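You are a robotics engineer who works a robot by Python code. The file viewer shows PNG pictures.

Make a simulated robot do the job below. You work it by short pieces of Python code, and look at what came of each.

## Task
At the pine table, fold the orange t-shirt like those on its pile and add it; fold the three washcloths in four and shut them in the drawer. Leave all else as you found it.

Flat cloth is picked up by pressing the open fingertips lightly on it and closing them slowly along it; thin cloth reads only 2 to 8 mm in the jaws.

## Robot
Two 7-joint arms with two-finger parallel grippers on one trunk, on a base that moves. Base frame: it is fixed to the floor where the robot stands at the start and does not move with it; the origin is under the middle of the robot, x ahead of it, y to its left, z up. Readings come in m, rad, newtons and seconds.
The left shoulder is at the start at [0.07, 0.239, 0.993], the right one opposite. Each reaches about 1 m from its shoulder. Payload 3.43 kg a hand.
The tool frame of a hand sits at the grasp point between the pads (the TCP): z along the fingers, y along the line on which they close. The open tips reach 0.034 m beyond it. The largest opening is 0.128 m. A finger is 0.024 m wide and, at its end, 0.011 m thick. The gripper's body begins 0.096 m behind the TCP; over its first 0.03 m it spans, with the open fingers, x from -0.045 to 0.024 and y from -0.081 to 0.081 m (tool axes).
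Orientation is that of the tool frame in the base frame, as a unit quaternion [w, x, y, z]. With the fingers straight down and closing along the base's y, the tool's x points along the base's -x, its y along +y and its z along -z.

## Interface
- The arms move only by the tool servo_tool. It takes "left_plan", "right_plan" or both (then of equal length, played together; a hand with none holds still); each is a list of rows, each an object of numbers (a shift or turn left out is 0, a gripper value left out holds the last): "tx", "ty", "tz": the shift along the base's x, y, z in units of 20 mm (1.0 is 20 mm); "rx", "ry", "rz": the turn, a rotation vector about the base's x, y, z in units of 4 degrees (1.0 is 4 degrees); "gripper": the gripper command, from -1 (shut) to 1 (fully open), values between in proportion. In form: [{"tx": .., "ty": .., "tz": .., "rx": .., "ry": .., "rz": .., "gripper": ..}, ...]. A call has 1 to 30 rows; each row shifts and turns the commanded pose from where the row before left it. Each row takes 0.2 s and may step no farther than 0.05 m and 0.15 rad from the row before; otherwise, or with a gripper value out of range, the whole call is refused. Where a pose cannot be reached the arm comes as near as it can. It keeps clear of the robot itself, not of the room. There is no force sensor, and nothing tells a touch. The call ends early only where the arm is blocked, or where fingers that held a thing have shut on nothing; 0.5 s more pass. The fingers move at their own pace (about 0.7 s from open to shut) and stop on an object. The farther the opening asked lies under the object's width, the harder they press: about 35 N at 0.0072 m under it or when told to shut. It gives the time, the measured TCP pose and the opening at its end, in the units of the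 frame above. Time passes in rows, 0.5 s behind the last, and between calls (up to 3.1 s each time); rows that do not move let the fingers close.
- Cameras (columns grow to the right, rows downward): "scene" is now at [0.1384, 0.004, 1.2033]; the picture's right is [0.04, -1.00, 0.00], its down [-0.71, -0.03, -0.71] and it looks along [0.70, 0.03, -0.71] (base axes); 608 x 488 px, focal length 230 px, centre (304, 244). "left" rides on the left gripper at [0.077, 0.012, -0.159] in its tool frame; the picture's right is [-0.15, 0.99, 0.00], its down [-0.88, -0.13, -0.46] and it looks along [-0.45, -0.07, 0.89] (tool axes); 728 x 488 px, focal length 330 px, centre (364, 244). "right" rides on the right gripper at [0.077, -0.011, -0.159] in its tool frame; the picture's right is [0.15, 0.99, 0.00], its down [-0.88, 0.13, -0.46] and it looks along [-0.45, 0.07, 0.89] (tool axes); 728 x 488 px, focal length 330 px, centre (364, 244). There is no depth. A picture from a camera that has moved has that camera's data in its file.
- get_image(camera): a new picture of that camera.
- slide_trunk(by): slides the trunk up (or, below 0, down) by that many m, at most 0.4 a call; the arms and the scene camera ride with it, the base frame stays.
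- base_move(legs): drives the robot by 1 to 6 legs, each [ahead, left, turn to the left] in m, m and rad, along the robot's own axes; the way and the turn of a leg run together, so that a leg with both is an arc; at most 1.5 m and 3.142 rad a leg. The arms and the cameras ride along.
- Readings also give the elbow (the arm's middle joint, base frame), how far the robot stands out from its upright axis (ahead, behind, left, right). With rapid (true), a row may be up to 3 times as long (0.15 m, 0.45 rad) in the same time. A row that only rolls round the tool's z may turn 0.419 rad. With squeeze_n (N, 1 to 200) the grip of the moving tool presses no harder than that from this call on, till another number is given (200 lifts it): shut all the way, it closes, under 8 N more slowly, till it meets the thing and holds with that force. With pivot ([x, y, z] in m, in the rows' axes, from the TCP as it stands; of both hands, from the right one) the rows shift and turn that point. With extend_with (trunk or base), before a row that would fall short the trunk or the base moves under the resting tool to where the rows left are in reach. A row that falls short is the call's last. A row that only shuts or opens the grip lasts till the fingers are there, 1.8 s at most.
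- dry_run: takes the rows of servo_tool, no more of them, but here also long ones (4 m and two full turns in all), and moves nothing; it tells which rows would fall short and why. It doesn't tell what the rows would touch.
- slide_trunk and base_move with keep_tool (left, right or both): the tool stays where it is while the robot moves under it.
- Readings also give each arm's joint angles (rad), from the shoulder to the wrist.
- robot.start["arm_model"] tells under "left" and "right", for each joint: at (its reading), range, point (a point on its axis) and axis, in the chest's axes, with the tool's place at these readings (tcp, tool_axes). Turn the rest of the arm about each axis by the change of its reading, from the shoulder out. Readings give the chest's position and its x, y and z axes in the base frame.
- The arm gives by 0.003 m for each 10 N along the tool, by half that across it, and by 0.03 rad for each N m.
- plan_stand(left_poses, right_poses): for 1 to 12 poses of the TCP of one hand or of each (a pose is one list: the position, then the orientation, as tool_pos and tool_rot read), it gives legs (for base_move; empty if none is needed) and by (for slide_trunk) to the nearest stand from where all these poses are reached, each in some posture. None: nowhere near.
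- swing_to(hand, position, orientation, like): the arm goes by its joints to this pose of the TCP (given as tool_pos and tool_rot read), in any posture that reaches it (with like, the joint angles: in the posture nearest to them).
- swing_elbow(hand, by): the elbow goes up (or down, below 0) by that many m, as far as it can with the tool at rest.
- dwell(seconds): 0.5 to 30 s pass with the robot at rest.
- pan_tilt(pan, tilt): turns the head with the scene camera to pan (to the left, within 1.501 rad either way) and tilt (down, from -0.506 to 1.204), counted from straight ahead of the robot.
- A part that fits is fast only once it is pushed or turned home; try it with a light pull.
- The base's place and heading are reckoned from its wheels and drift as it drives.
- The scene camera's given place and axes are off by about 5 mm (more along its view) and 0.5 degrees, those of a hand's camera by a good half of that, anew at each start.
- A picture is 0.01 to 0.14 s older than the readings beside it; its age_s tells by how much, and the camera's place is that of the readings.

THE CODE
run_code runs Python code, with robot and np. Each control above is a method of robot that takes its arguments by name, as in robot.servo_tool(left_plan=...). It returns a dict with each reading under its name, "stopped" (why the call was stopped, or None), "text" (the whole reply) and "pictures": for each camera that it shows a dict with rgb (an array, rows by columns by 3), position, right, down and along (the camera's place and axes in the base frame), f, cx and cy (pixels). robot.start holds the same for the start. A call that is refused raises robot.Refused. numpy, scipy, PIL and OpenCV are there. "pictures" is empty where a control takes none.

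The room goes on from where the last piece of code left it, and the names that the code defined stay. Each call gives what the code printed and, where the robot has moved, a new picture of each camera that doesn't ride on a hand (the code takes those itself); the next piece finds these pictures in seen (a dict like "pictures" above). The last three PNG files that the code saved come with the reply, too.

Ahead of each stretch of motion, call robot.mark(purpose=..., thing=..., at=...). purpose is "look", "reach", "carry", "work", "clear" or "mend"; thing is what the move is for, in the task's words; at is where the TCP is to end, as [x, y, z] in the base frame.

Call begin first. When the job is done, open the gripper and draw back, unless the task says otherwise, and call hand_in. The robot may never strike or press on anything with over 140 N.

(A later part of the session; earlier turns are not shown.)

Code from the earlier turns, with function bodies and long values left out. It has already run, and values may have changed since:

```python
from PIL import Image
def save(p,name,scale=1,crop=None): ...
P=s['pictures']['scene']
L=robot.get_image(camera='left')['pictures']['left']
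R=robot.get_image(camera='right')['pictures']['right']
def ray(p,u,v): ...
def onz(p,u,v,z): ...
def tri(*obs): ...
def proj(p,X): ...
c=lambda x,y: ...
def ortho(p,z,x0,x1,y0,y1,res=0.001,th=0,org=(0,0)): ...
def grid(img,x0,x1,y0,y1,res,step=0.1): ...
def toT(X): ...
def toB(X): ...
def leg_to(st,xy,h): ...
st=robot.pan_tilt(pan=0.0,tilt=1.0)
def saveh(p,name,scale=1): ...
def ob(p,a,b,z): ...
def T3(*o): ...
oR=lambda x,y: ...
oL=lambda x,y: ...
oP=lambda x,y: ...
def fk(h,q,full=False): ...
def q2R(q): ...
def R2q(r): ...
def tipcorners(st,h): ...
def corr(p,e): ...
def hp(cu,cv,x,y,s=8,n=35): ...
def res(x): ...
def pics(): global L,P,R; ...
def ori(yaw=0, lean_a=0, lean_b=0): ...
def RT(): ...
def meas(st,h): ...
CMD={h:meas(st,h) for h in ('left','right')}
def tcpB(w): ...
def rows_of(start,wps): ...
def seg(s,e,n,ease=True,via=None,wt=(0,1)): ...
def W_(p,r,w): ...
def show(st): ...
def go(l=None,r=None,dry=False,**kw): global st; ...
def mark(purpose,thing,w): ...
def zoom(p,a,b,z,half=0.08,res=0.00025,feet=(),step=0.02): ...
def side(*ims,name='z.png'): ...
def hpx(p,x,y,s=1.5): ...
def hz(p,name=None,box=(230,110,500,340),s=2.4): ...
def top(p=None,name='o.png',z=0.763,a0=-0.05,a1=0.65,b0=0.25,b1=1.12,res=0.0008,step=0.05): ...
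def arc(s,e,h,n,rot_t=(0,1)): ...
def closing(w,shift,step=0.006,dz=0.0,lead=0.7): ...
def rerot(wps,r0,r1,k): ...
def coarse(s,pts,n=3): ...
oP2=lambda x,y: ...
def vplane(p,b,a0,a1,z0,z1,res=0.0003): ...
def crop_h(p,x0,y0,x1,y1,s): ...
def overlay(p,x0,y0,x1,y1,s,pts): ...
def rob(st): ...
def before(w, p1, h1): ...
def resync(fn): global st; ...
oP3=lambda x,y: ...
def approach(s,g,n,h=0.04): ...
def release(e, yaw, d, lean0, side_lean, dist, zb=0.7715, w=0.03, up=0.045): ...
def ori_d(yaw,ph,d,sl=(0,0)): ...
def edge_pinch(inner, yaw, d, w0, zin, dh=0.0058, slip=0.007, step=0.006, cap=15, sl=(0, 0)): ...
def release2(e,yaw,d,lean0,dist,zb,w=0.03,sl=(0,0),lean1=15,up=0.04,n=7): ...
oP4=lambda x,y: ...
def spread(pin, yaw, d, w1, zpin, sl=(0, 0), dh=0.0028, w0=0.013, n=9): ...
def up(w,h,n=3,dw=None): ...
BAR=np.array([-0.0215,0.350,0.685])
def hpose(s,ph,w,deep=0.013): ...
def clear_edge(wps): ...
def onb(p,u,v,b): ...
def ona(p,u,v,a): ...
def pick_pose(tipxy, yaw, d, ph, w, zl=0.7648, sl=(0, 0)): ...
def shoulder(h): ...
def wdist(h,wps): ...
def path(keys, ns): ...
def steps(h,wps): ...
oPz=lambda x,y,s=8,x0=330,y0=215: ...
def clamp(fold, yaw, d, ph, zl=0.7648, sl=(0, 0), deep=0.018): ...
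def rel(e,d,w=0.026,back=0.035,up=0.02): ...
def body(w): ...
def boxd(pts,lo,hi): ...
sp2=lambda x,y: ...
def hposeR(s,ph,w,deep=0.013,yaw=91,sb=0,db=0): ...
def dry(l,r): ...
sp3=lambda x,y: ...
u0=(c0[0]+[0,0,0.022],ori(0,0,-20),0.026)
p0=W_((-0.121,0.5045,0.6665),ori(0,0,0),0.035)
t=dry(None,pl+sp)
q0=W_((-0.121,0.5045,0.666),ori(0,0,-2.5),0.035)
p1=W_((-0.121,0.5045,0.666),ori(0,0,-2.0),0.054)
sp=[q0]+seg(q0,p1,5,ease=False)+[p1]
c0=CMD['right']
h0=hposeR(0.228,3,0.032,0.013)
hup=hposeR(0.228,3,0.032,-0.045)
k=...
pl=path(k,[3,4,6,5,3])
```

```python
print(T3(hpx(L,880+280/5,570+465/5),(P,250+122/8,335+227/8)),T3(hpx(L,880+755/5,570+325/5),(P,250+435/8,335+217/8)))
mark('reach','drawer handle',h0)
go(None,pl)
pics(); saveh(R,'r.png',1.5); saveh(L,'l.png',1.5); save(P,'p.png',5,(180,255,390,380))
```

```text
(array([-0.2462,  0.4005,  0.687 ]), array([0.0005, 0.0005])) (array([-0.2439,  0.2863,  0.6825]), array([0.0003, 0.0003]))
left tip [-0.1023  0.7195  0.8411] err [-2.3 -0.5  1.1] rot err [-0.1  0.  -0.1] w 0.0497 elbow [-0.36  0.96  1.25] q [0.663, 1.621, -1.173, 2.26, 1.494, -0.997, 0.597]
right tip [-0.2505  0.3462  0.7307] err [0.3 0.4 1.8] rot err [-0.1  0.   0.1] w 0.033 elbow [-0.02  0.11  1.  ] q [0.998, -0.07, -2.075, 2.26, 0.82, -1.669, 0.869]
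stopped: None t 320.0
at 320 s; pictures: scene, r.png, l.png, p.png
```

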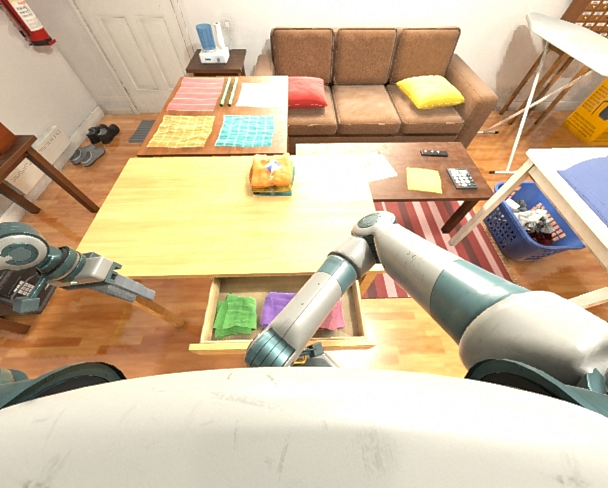

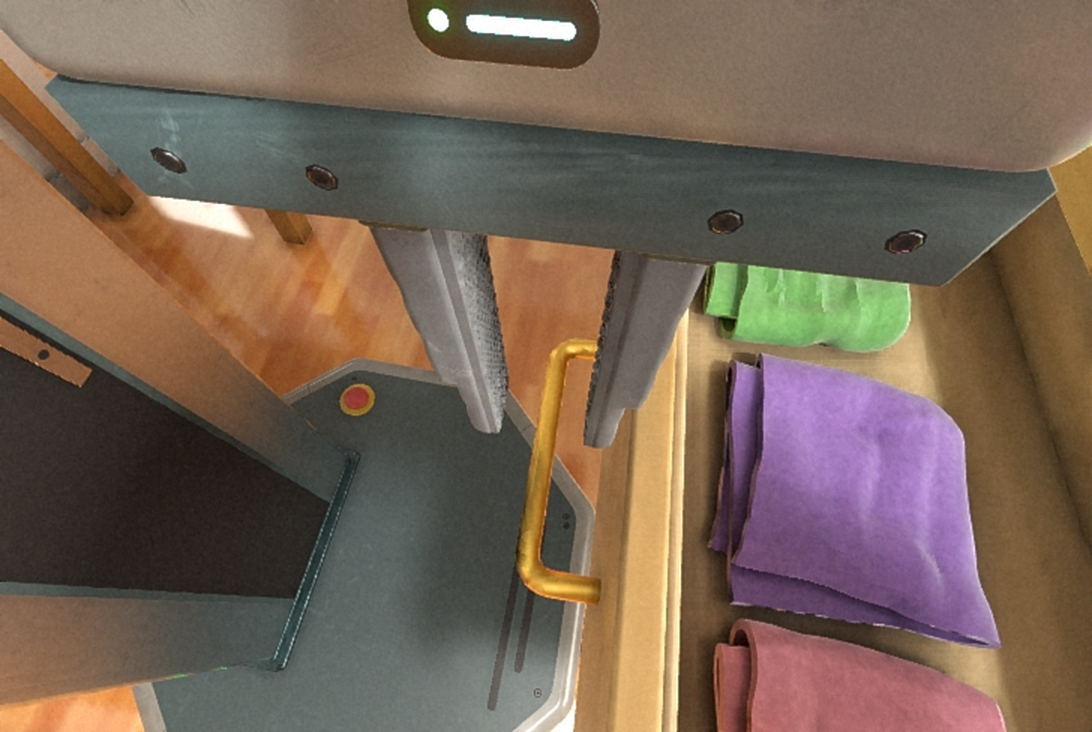

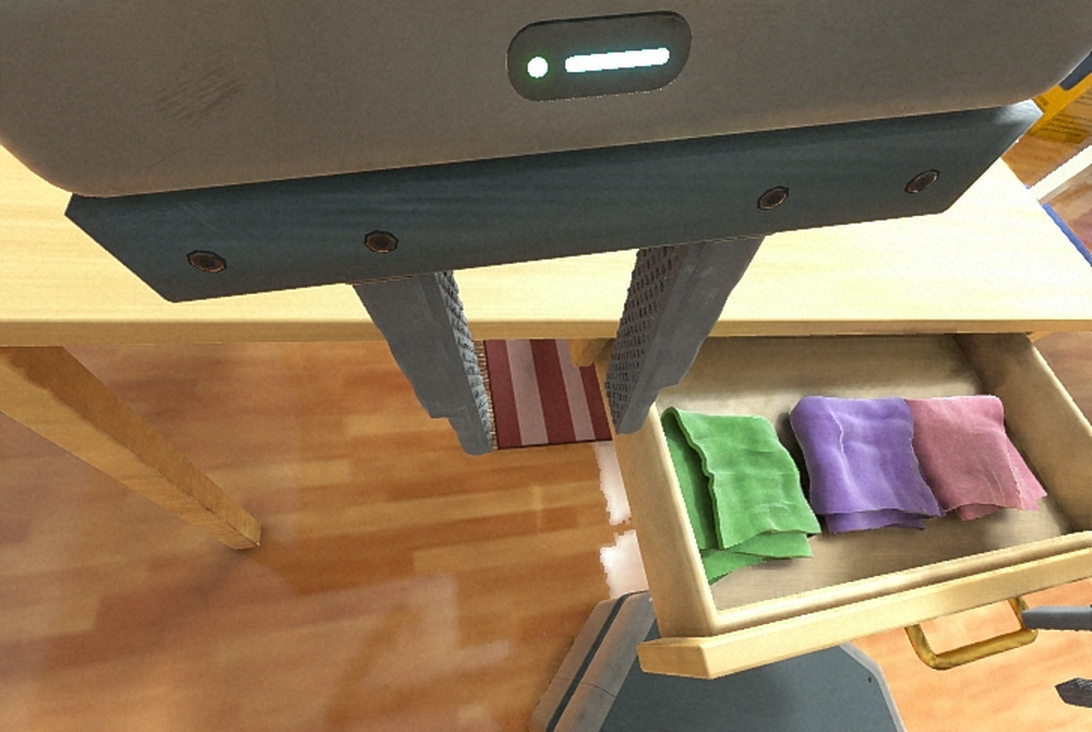

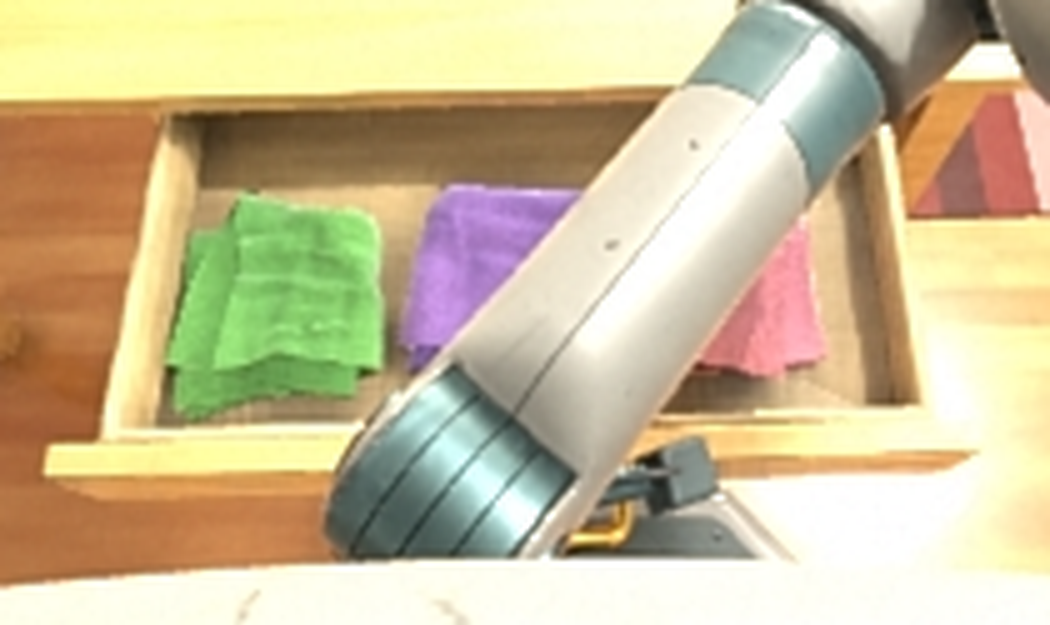

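```python
print(toT(onz(*hpx(R,540,470),0.685)),toT(onz(*hpx(R,529,560),0.685)),toT(onz(*hpx(R,560,352),0.685)))
s_open=0.2255
h0=hposeR(s_open,3,0.032)
dn=seg(CMD['right'],h0,5)+[hposeR(s_open,3,0)]*3
ss=np.linspace(0,1,19)[1:];u=0.3*ss+0.7*(3*ss**2-2*ss**3)
push=[hposeR(s_open+(0.004-s_open)*x,3+27*x,0) for x in u]
print(steps('right',dn+push),np.round(wdist('right',push),2))
t=dry(None,dn+push);print(t)
if 'every row' in t:
    go(None,dn)
    pics(); saveh(R,'r.png',1.5)
```

```text
[-0.2494  0.3337  0.685 ] [-0.2472  0.2931  0.685 ] [-0.2498  0.3991  0.685 ]
(np.float64(0.016), np.float64(0.035)) [0.44 0.44 0.44 0.44 0.44 0.45 0.45 0.46 0.46 0.47 0.47 0.48 0.48 0.49
 0.49 0.49 0.5  0.5 ]
every row is in reach
left tip [-0.1024  0.7196  0.8411] err [-2.4 -0.4  1.1] rot err [-0.1  0.  -0.1] w 0.0497 elbow [-0.36  0.96  1.25] q [0.661, 1.62, -1.175, 2.258, 1.494, -0.997, 0.597]
right tip [-0.2467  0.3457  0.6725] err [-1.4 -0.1  1.5] rot err [-0.1  0.2  0.4] w 0.0106 elbow [-0.03  0.1   0.99] q [0.951, -0.042, -2.159, 2.135, 0.728, -1.552, 0.801]
stopped: None t 322.2
at 322 s; pictures: scene, r.png
```

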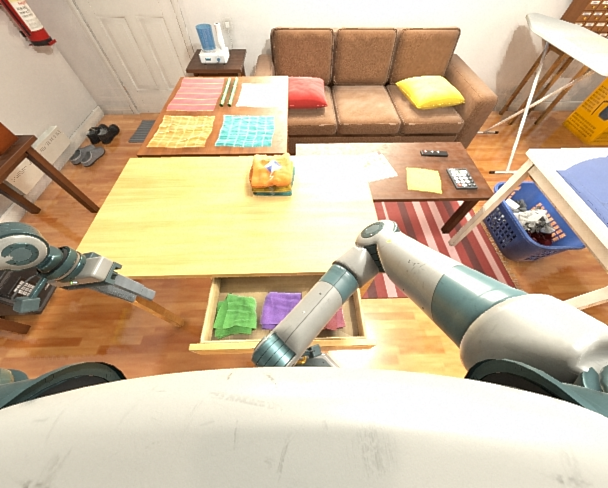

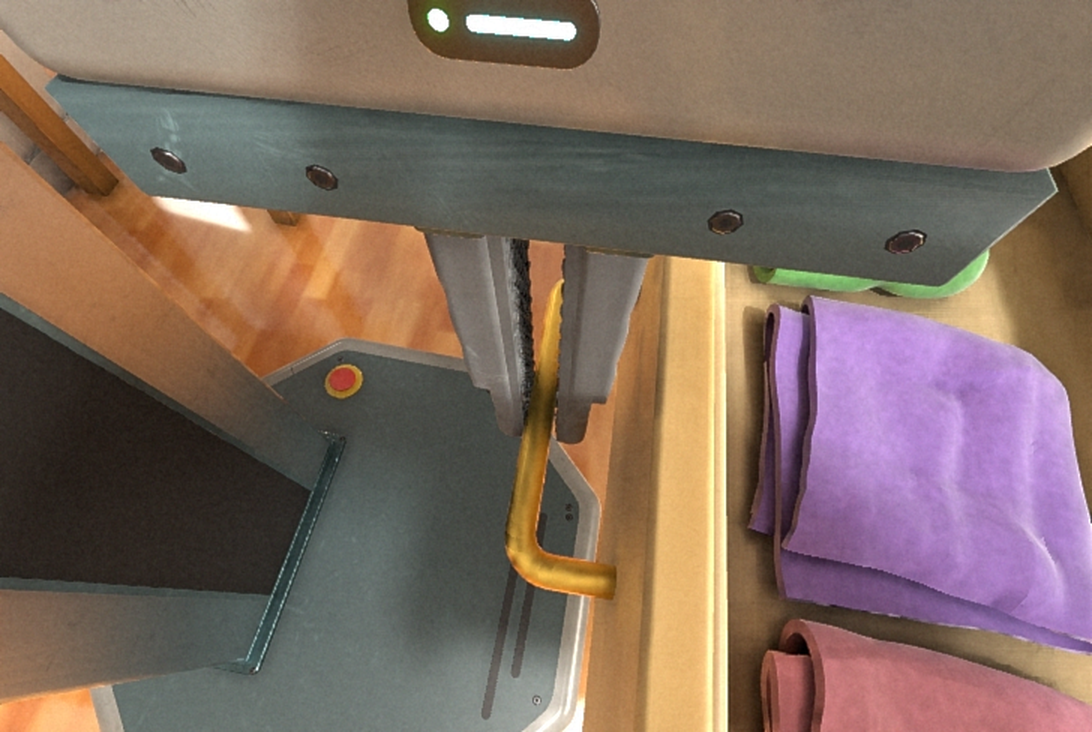

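```python
mark('work','drawer',hposeR(0,30,0))
go(None,push)
pics(); saveh(R,'r.png',1.5); saveh(L,'l.png',1.5)
m=meas(st,'right');print('bar',m[0]-m[1].apply([0,0,0.013]),BAR)
```

```text
left tip [-0.1026  0.7195  0.8412] err [-2.6 -0.5  1.2] rot err [-0.1  0.  -0.1] w 0.0497 elbow [-0.36  0.96  1.25] q [0.663, 1.62, -1.173, 2.258, 1.494, -0.997, 0.597]
right tip [-0.0239  0.3506  0.6737] err [-5.9  0.7  0.9] rot err [-0.2  1.3  0.3] w 0.0106 elbow [0.01 0.09 1.05] q [1.134, -0.016, -2.208, 1.929, 0.501, -1.532, 0.707]
stopped: None t 326.3
bar [-0.0302  0.3506  0.6851] [-0.0215  0.35    0.685 ]
at 326 s; pictures: scene, r.png, l.png
```

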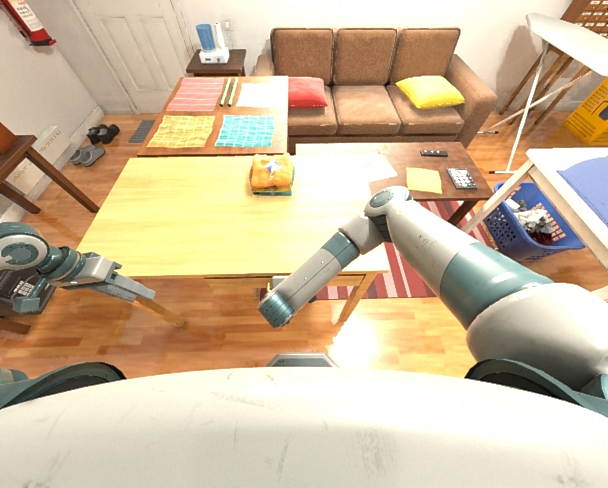

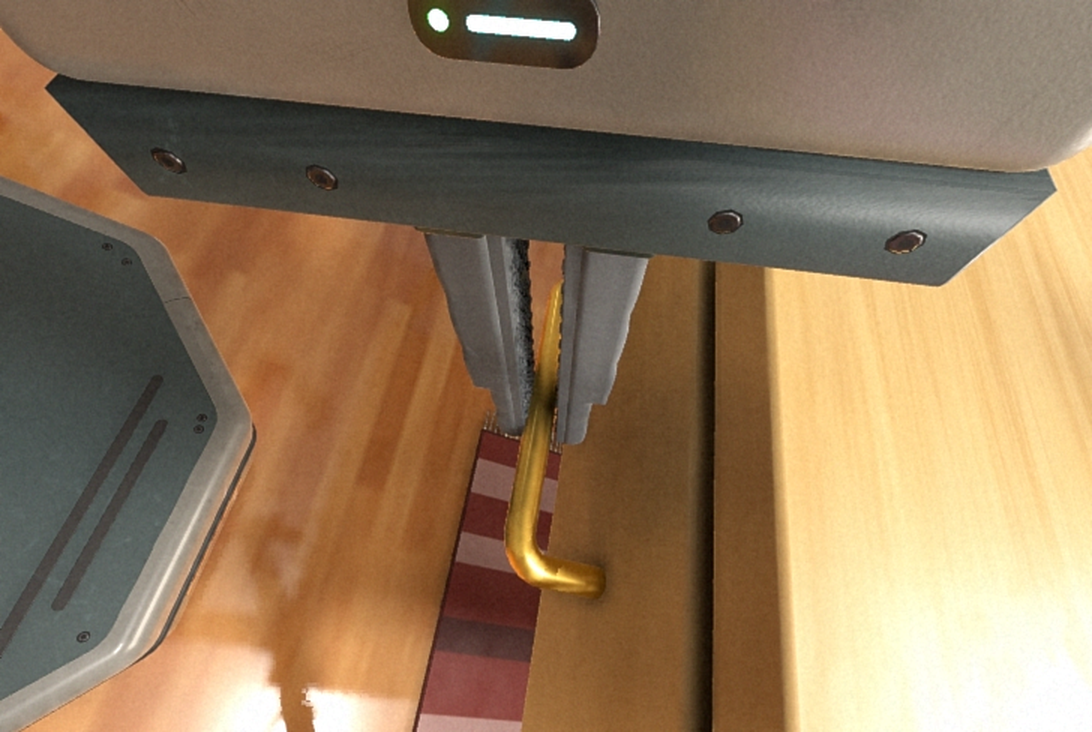

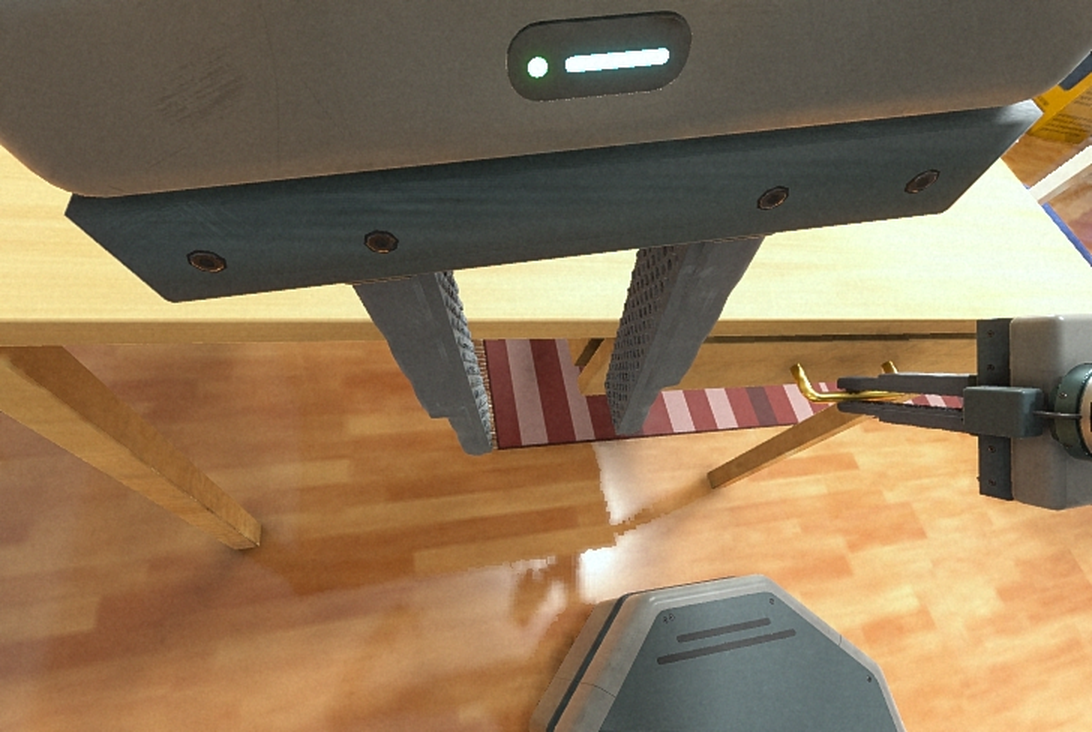

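```python
go(None,[hposeR(s,30,0) for s in (0.0,-0.004,-0.007,-0.009)])
pics(); saveh(R,'r.png',1.5)
m=meas(st,'right');print('bar',m[0]-m[1].apply([0,0,0.013]),BAR)
```

```text
left tip [-0.1034  0.7195  0.8416] err [-3.4 -0.5  1.6] rot err [-0.1  0.  -0.1] w 0.0497 elbow [-0.36  0.96  1.25] q [0.663, 1.62, -1.173, 2.258, 1.496, -0.997, 0.595]
right tip [-0.0164  0.3508  0.6737] err [-11.4   0.7   0.9] rot err [-0.1  1.4  0.3] w 0.0106 elbow [0.01 0.09 1.05] q [1.141, -0.009, -2.201, 1.915, 0.508, -1.515, 0.691]
stopped: None t 327.2
bar [-0.0227  0.3508  0.6851] [-0.0215  0.35    0.685 ]
at 327 s; pictures: scene, r.png
```

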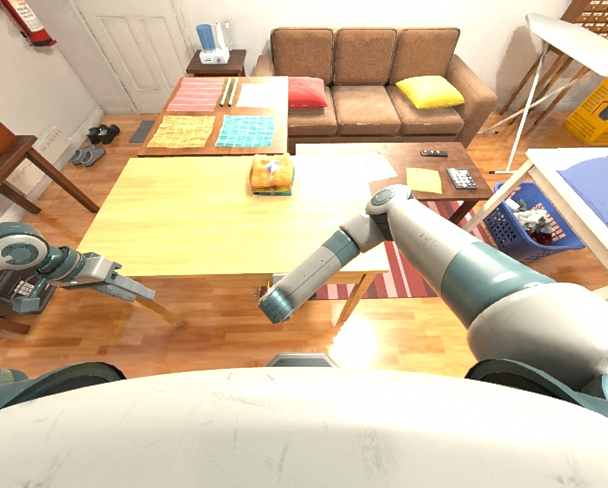

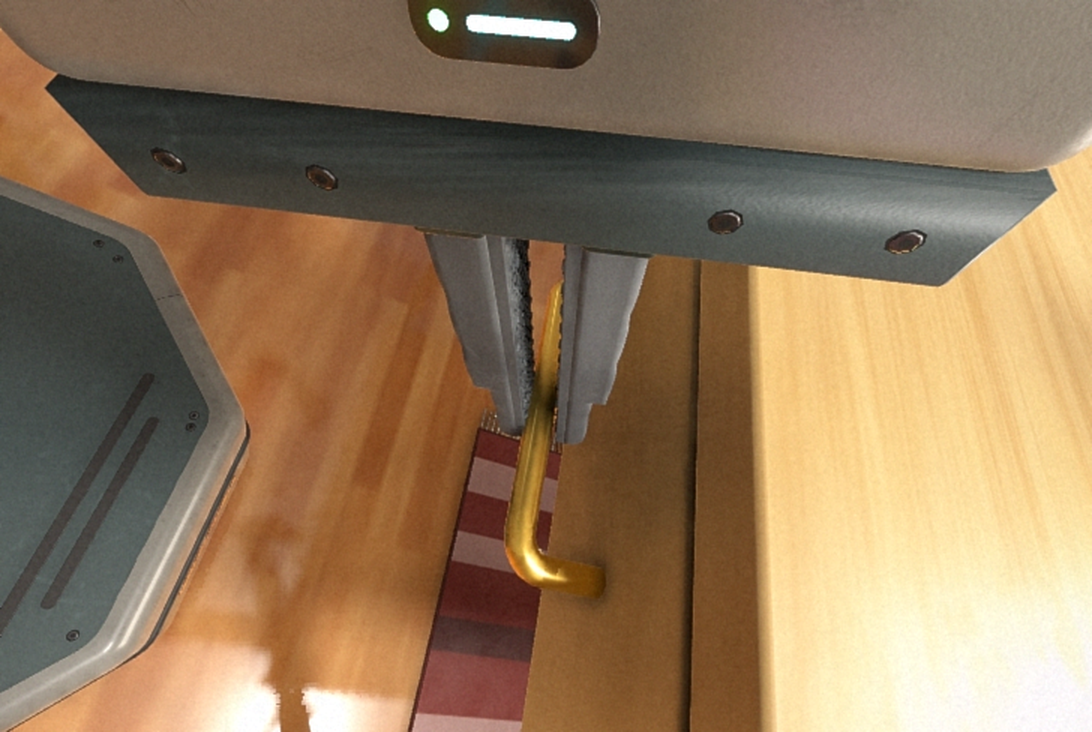

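```python
a1=hposeR(0.0015,30,0.03)
a2=hposeR(0.0015,30,0.03,-0.055)
rend=W_((-0.13,0.20,0.80),ori(70,-8,0),0.08)
pl=[hposeR(-0.003,30,0.022),a1,a1]+seg(a1,a2,4)+seg(a2,rend,9,via=[a2[0]+[-0.04,-0.01,0.05]],wt=(0.3,1))
lp=[CMD['left']]*7+seg(CMD['left'],(CMD['left'][0],CMD['left'][1],0.05),9)
print(steps('right',pl),np.round(wdist('right',pl),2))
t=dry(None,pl);print(t)
if 'every row' in t:
    mark('clear','drawer',rend)
    go(None,pl)
    pics(); saveh(R,'r.png',1.5); saveh(L,'l.png',1.5); save(P,'p.png',2)
```

```text
(np.float64(0.029), np.float64(0.073)) [0.5  0.5  0.5  0.49 0.47 0.46 0.45 0.44 0.43 0.42 0.4  0.38 0.36 0.34
 0.32 0.31]
right hand would fall short: row 16 (row 16: joint 4 at its end (1 is at the shoulder); short by 0.01 m and 0.017 rad; the last pose is in reach with the trunk moved by 0.05 m; with extend_with the robot looks for a place from which the rows are in reach)
at 327 s; pictures: scene
```

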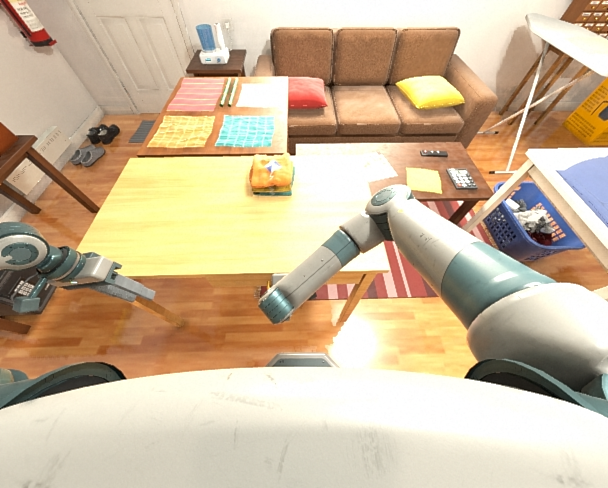

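```python
rend=W_((-0.135,0.325,0.80),ori(85,-12,0),0.08)
pl=[hposeR(-0.003,30,0.022),a1,a1]+seg(a1,a2,4,ease=False)+seg(a2,rend,6,via=[a2[0]+[-0.025,0,0.04]],wt=(0.2,1))
print(steps('right',pl),np.round(wdist('right',pl),2))
t=dry(None,pl);print(t)
if 'every row' in t:
    mark('clear','drawer',rend)
    go(None,pl)
    pics(); saveh(R,'r.png',1.5); saveh(L,'l.png',1.5); save(P,'p.png',2)
```

```text
(np.float64(0.023), np.float64(0.067)) [0.5  0.5  0.5  0.49 0.47 0.46 0.45 0.44 0.43 0.41 0.4  0.38 0.37]
every row is in reach
left tip [-0.1023  0.7196  0.8412] err [-2.3 -0.4  1.2] rot err [-0.1  0.  -0.1] w 0.0497 elbow [-0.36  0.96  1.25] q [0.661, 1.621, -1.175, 2.26, 1.494, -0.995, 0.597]
right tip [-0.1351  0.3244  0.8007] err [-0.1 -0.6  0.7] rot err [-0.1  0.1 -0. ] w 0.0797 elbow [0.03 0.07 1.08] q [1.194, 0.045, -1.93, 2.34, 0.895, -1.728, 0.867]
stopped: None t 331.1
at 331 s; pictures: scene, r.png, l.png, p.png
```

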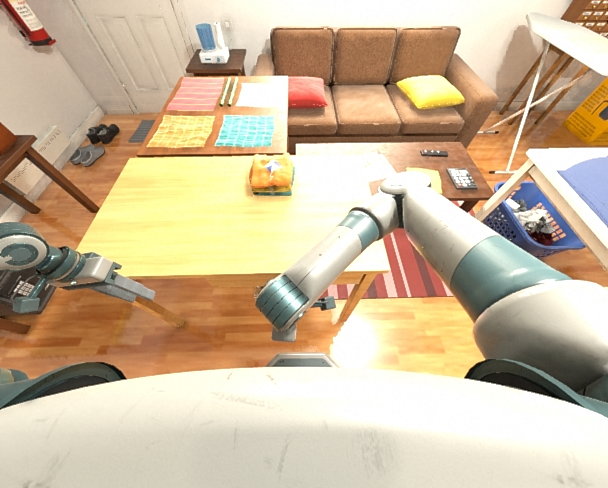

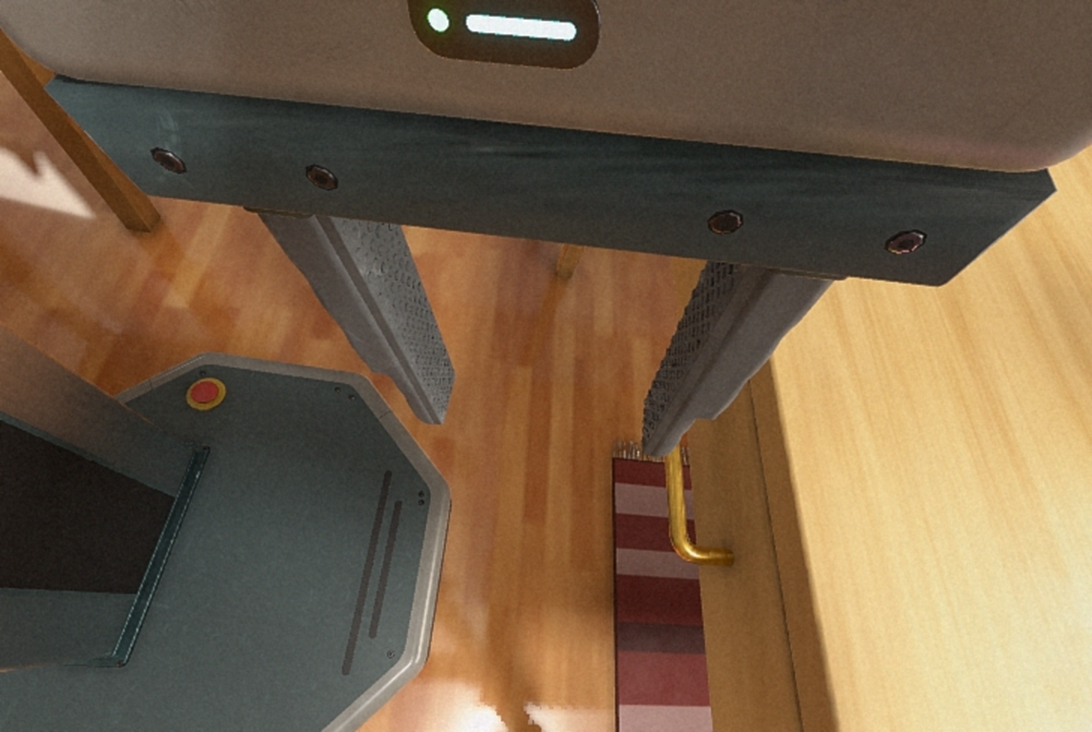

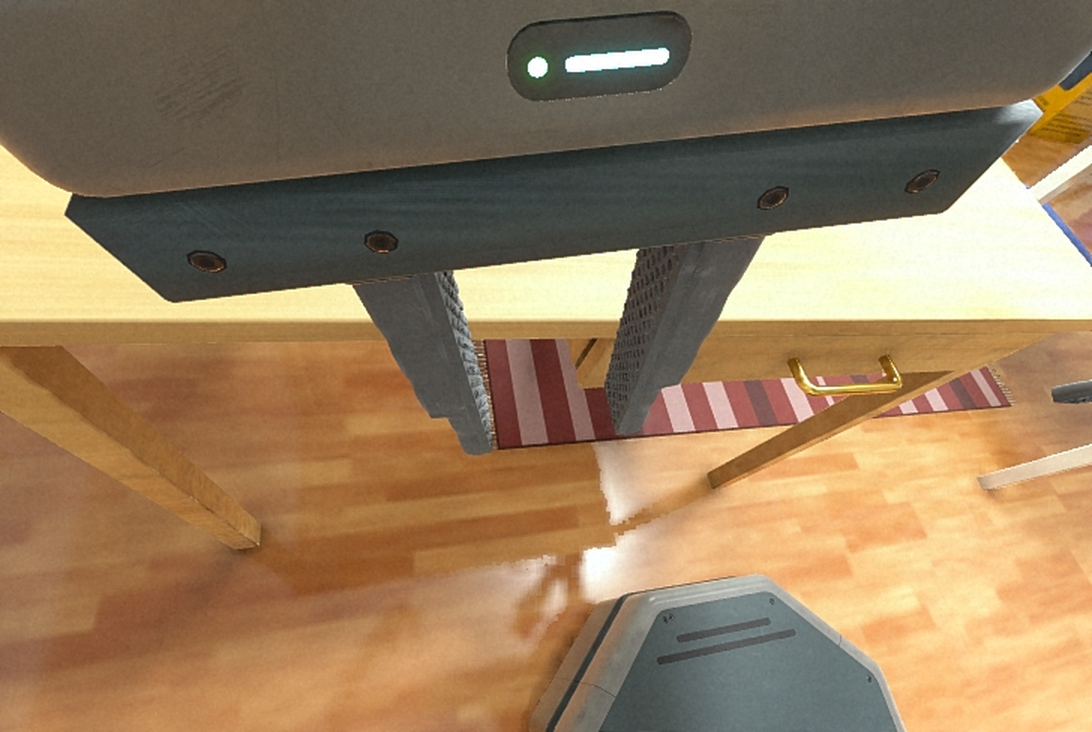

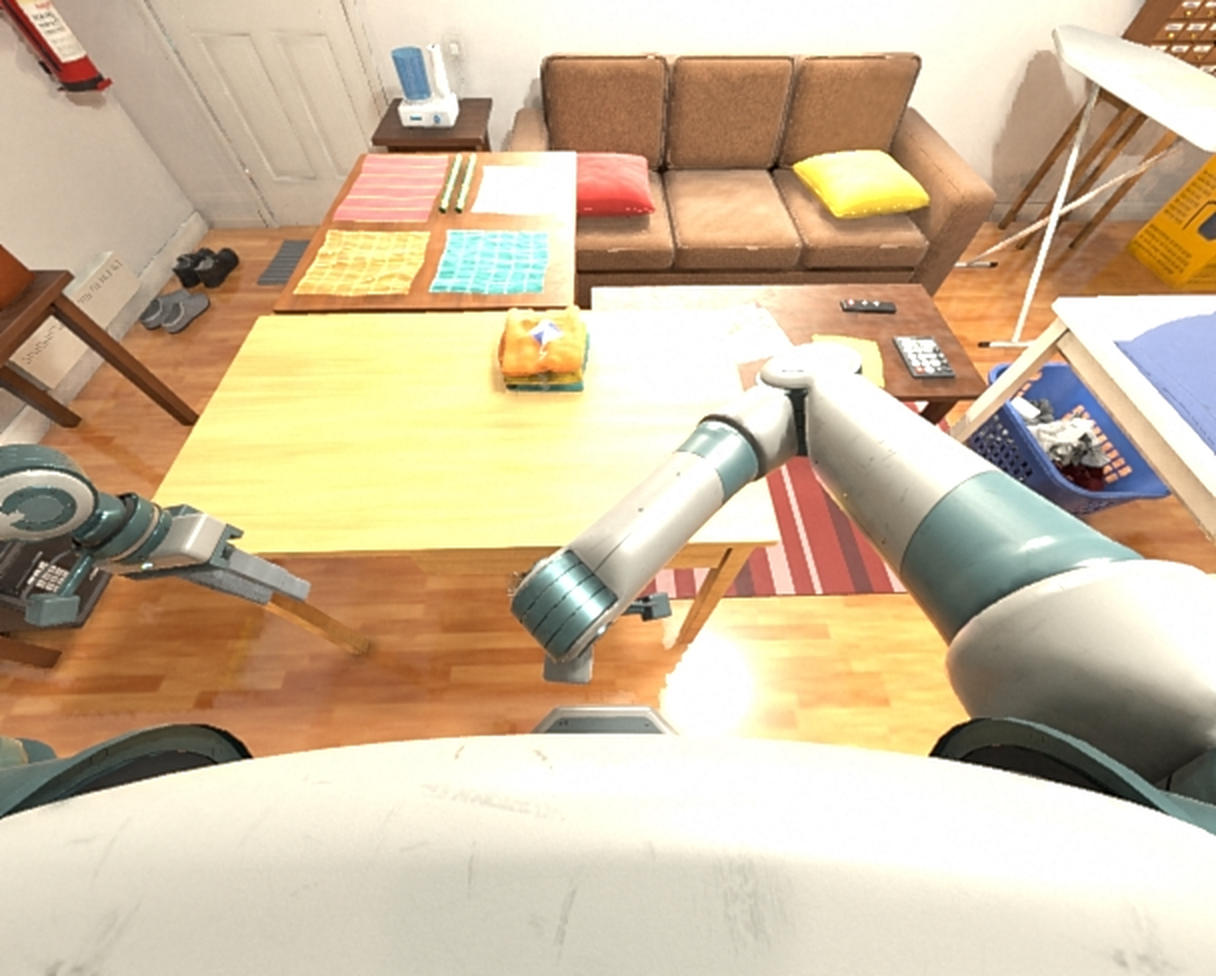

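```python
print('handle corner',T3(hpx(L,897,387),hpx(R,686,552)))
print(toT(onz(*hpx(L,808,390),0.685)),toT(onz(*hpx(L,897,387),0.685)),toT(onz(*hpx(R,674,490),0.685)))
save(P,'p.png',10,(235,140,310,205))
save(robot.start['pictures']['scene'],'s.png',2)
```

```text
handle corner (array([-0.0187,  0.2909,  0.6817]), array([0.0004, 0.0004]))
[-0.0215  0.4088  0.685 ] [-0.0206  0.2959  0.685 ] [-0.0256  0.3282  0.685 ]
at 331 s; pictures: p.png, s.png
```

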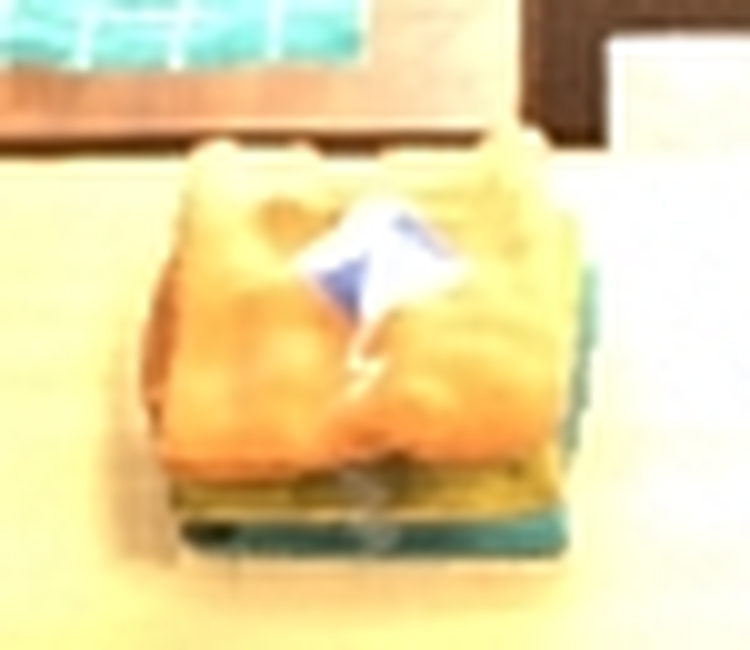

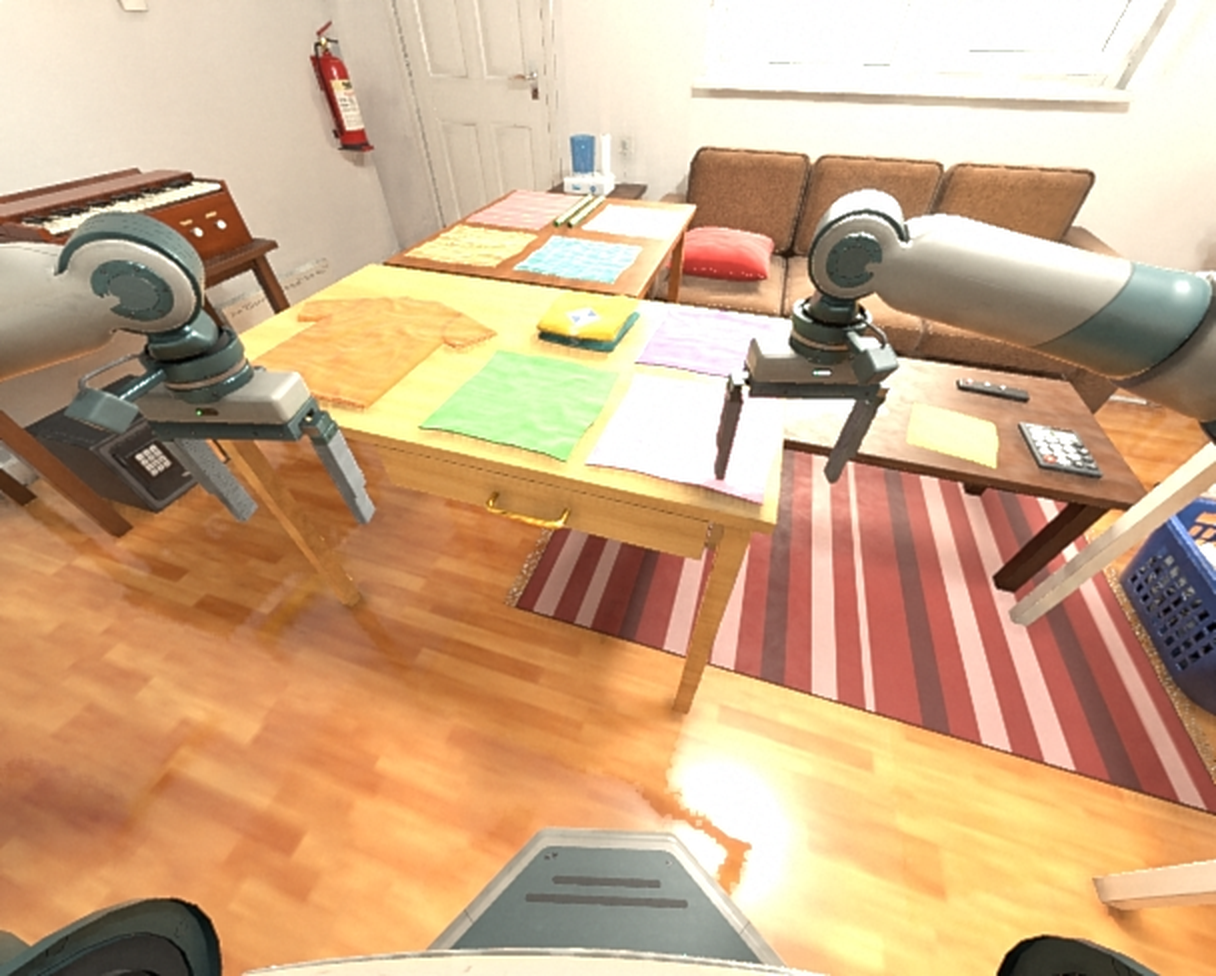

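Request:
hand_in()

```text
Handed in.
```

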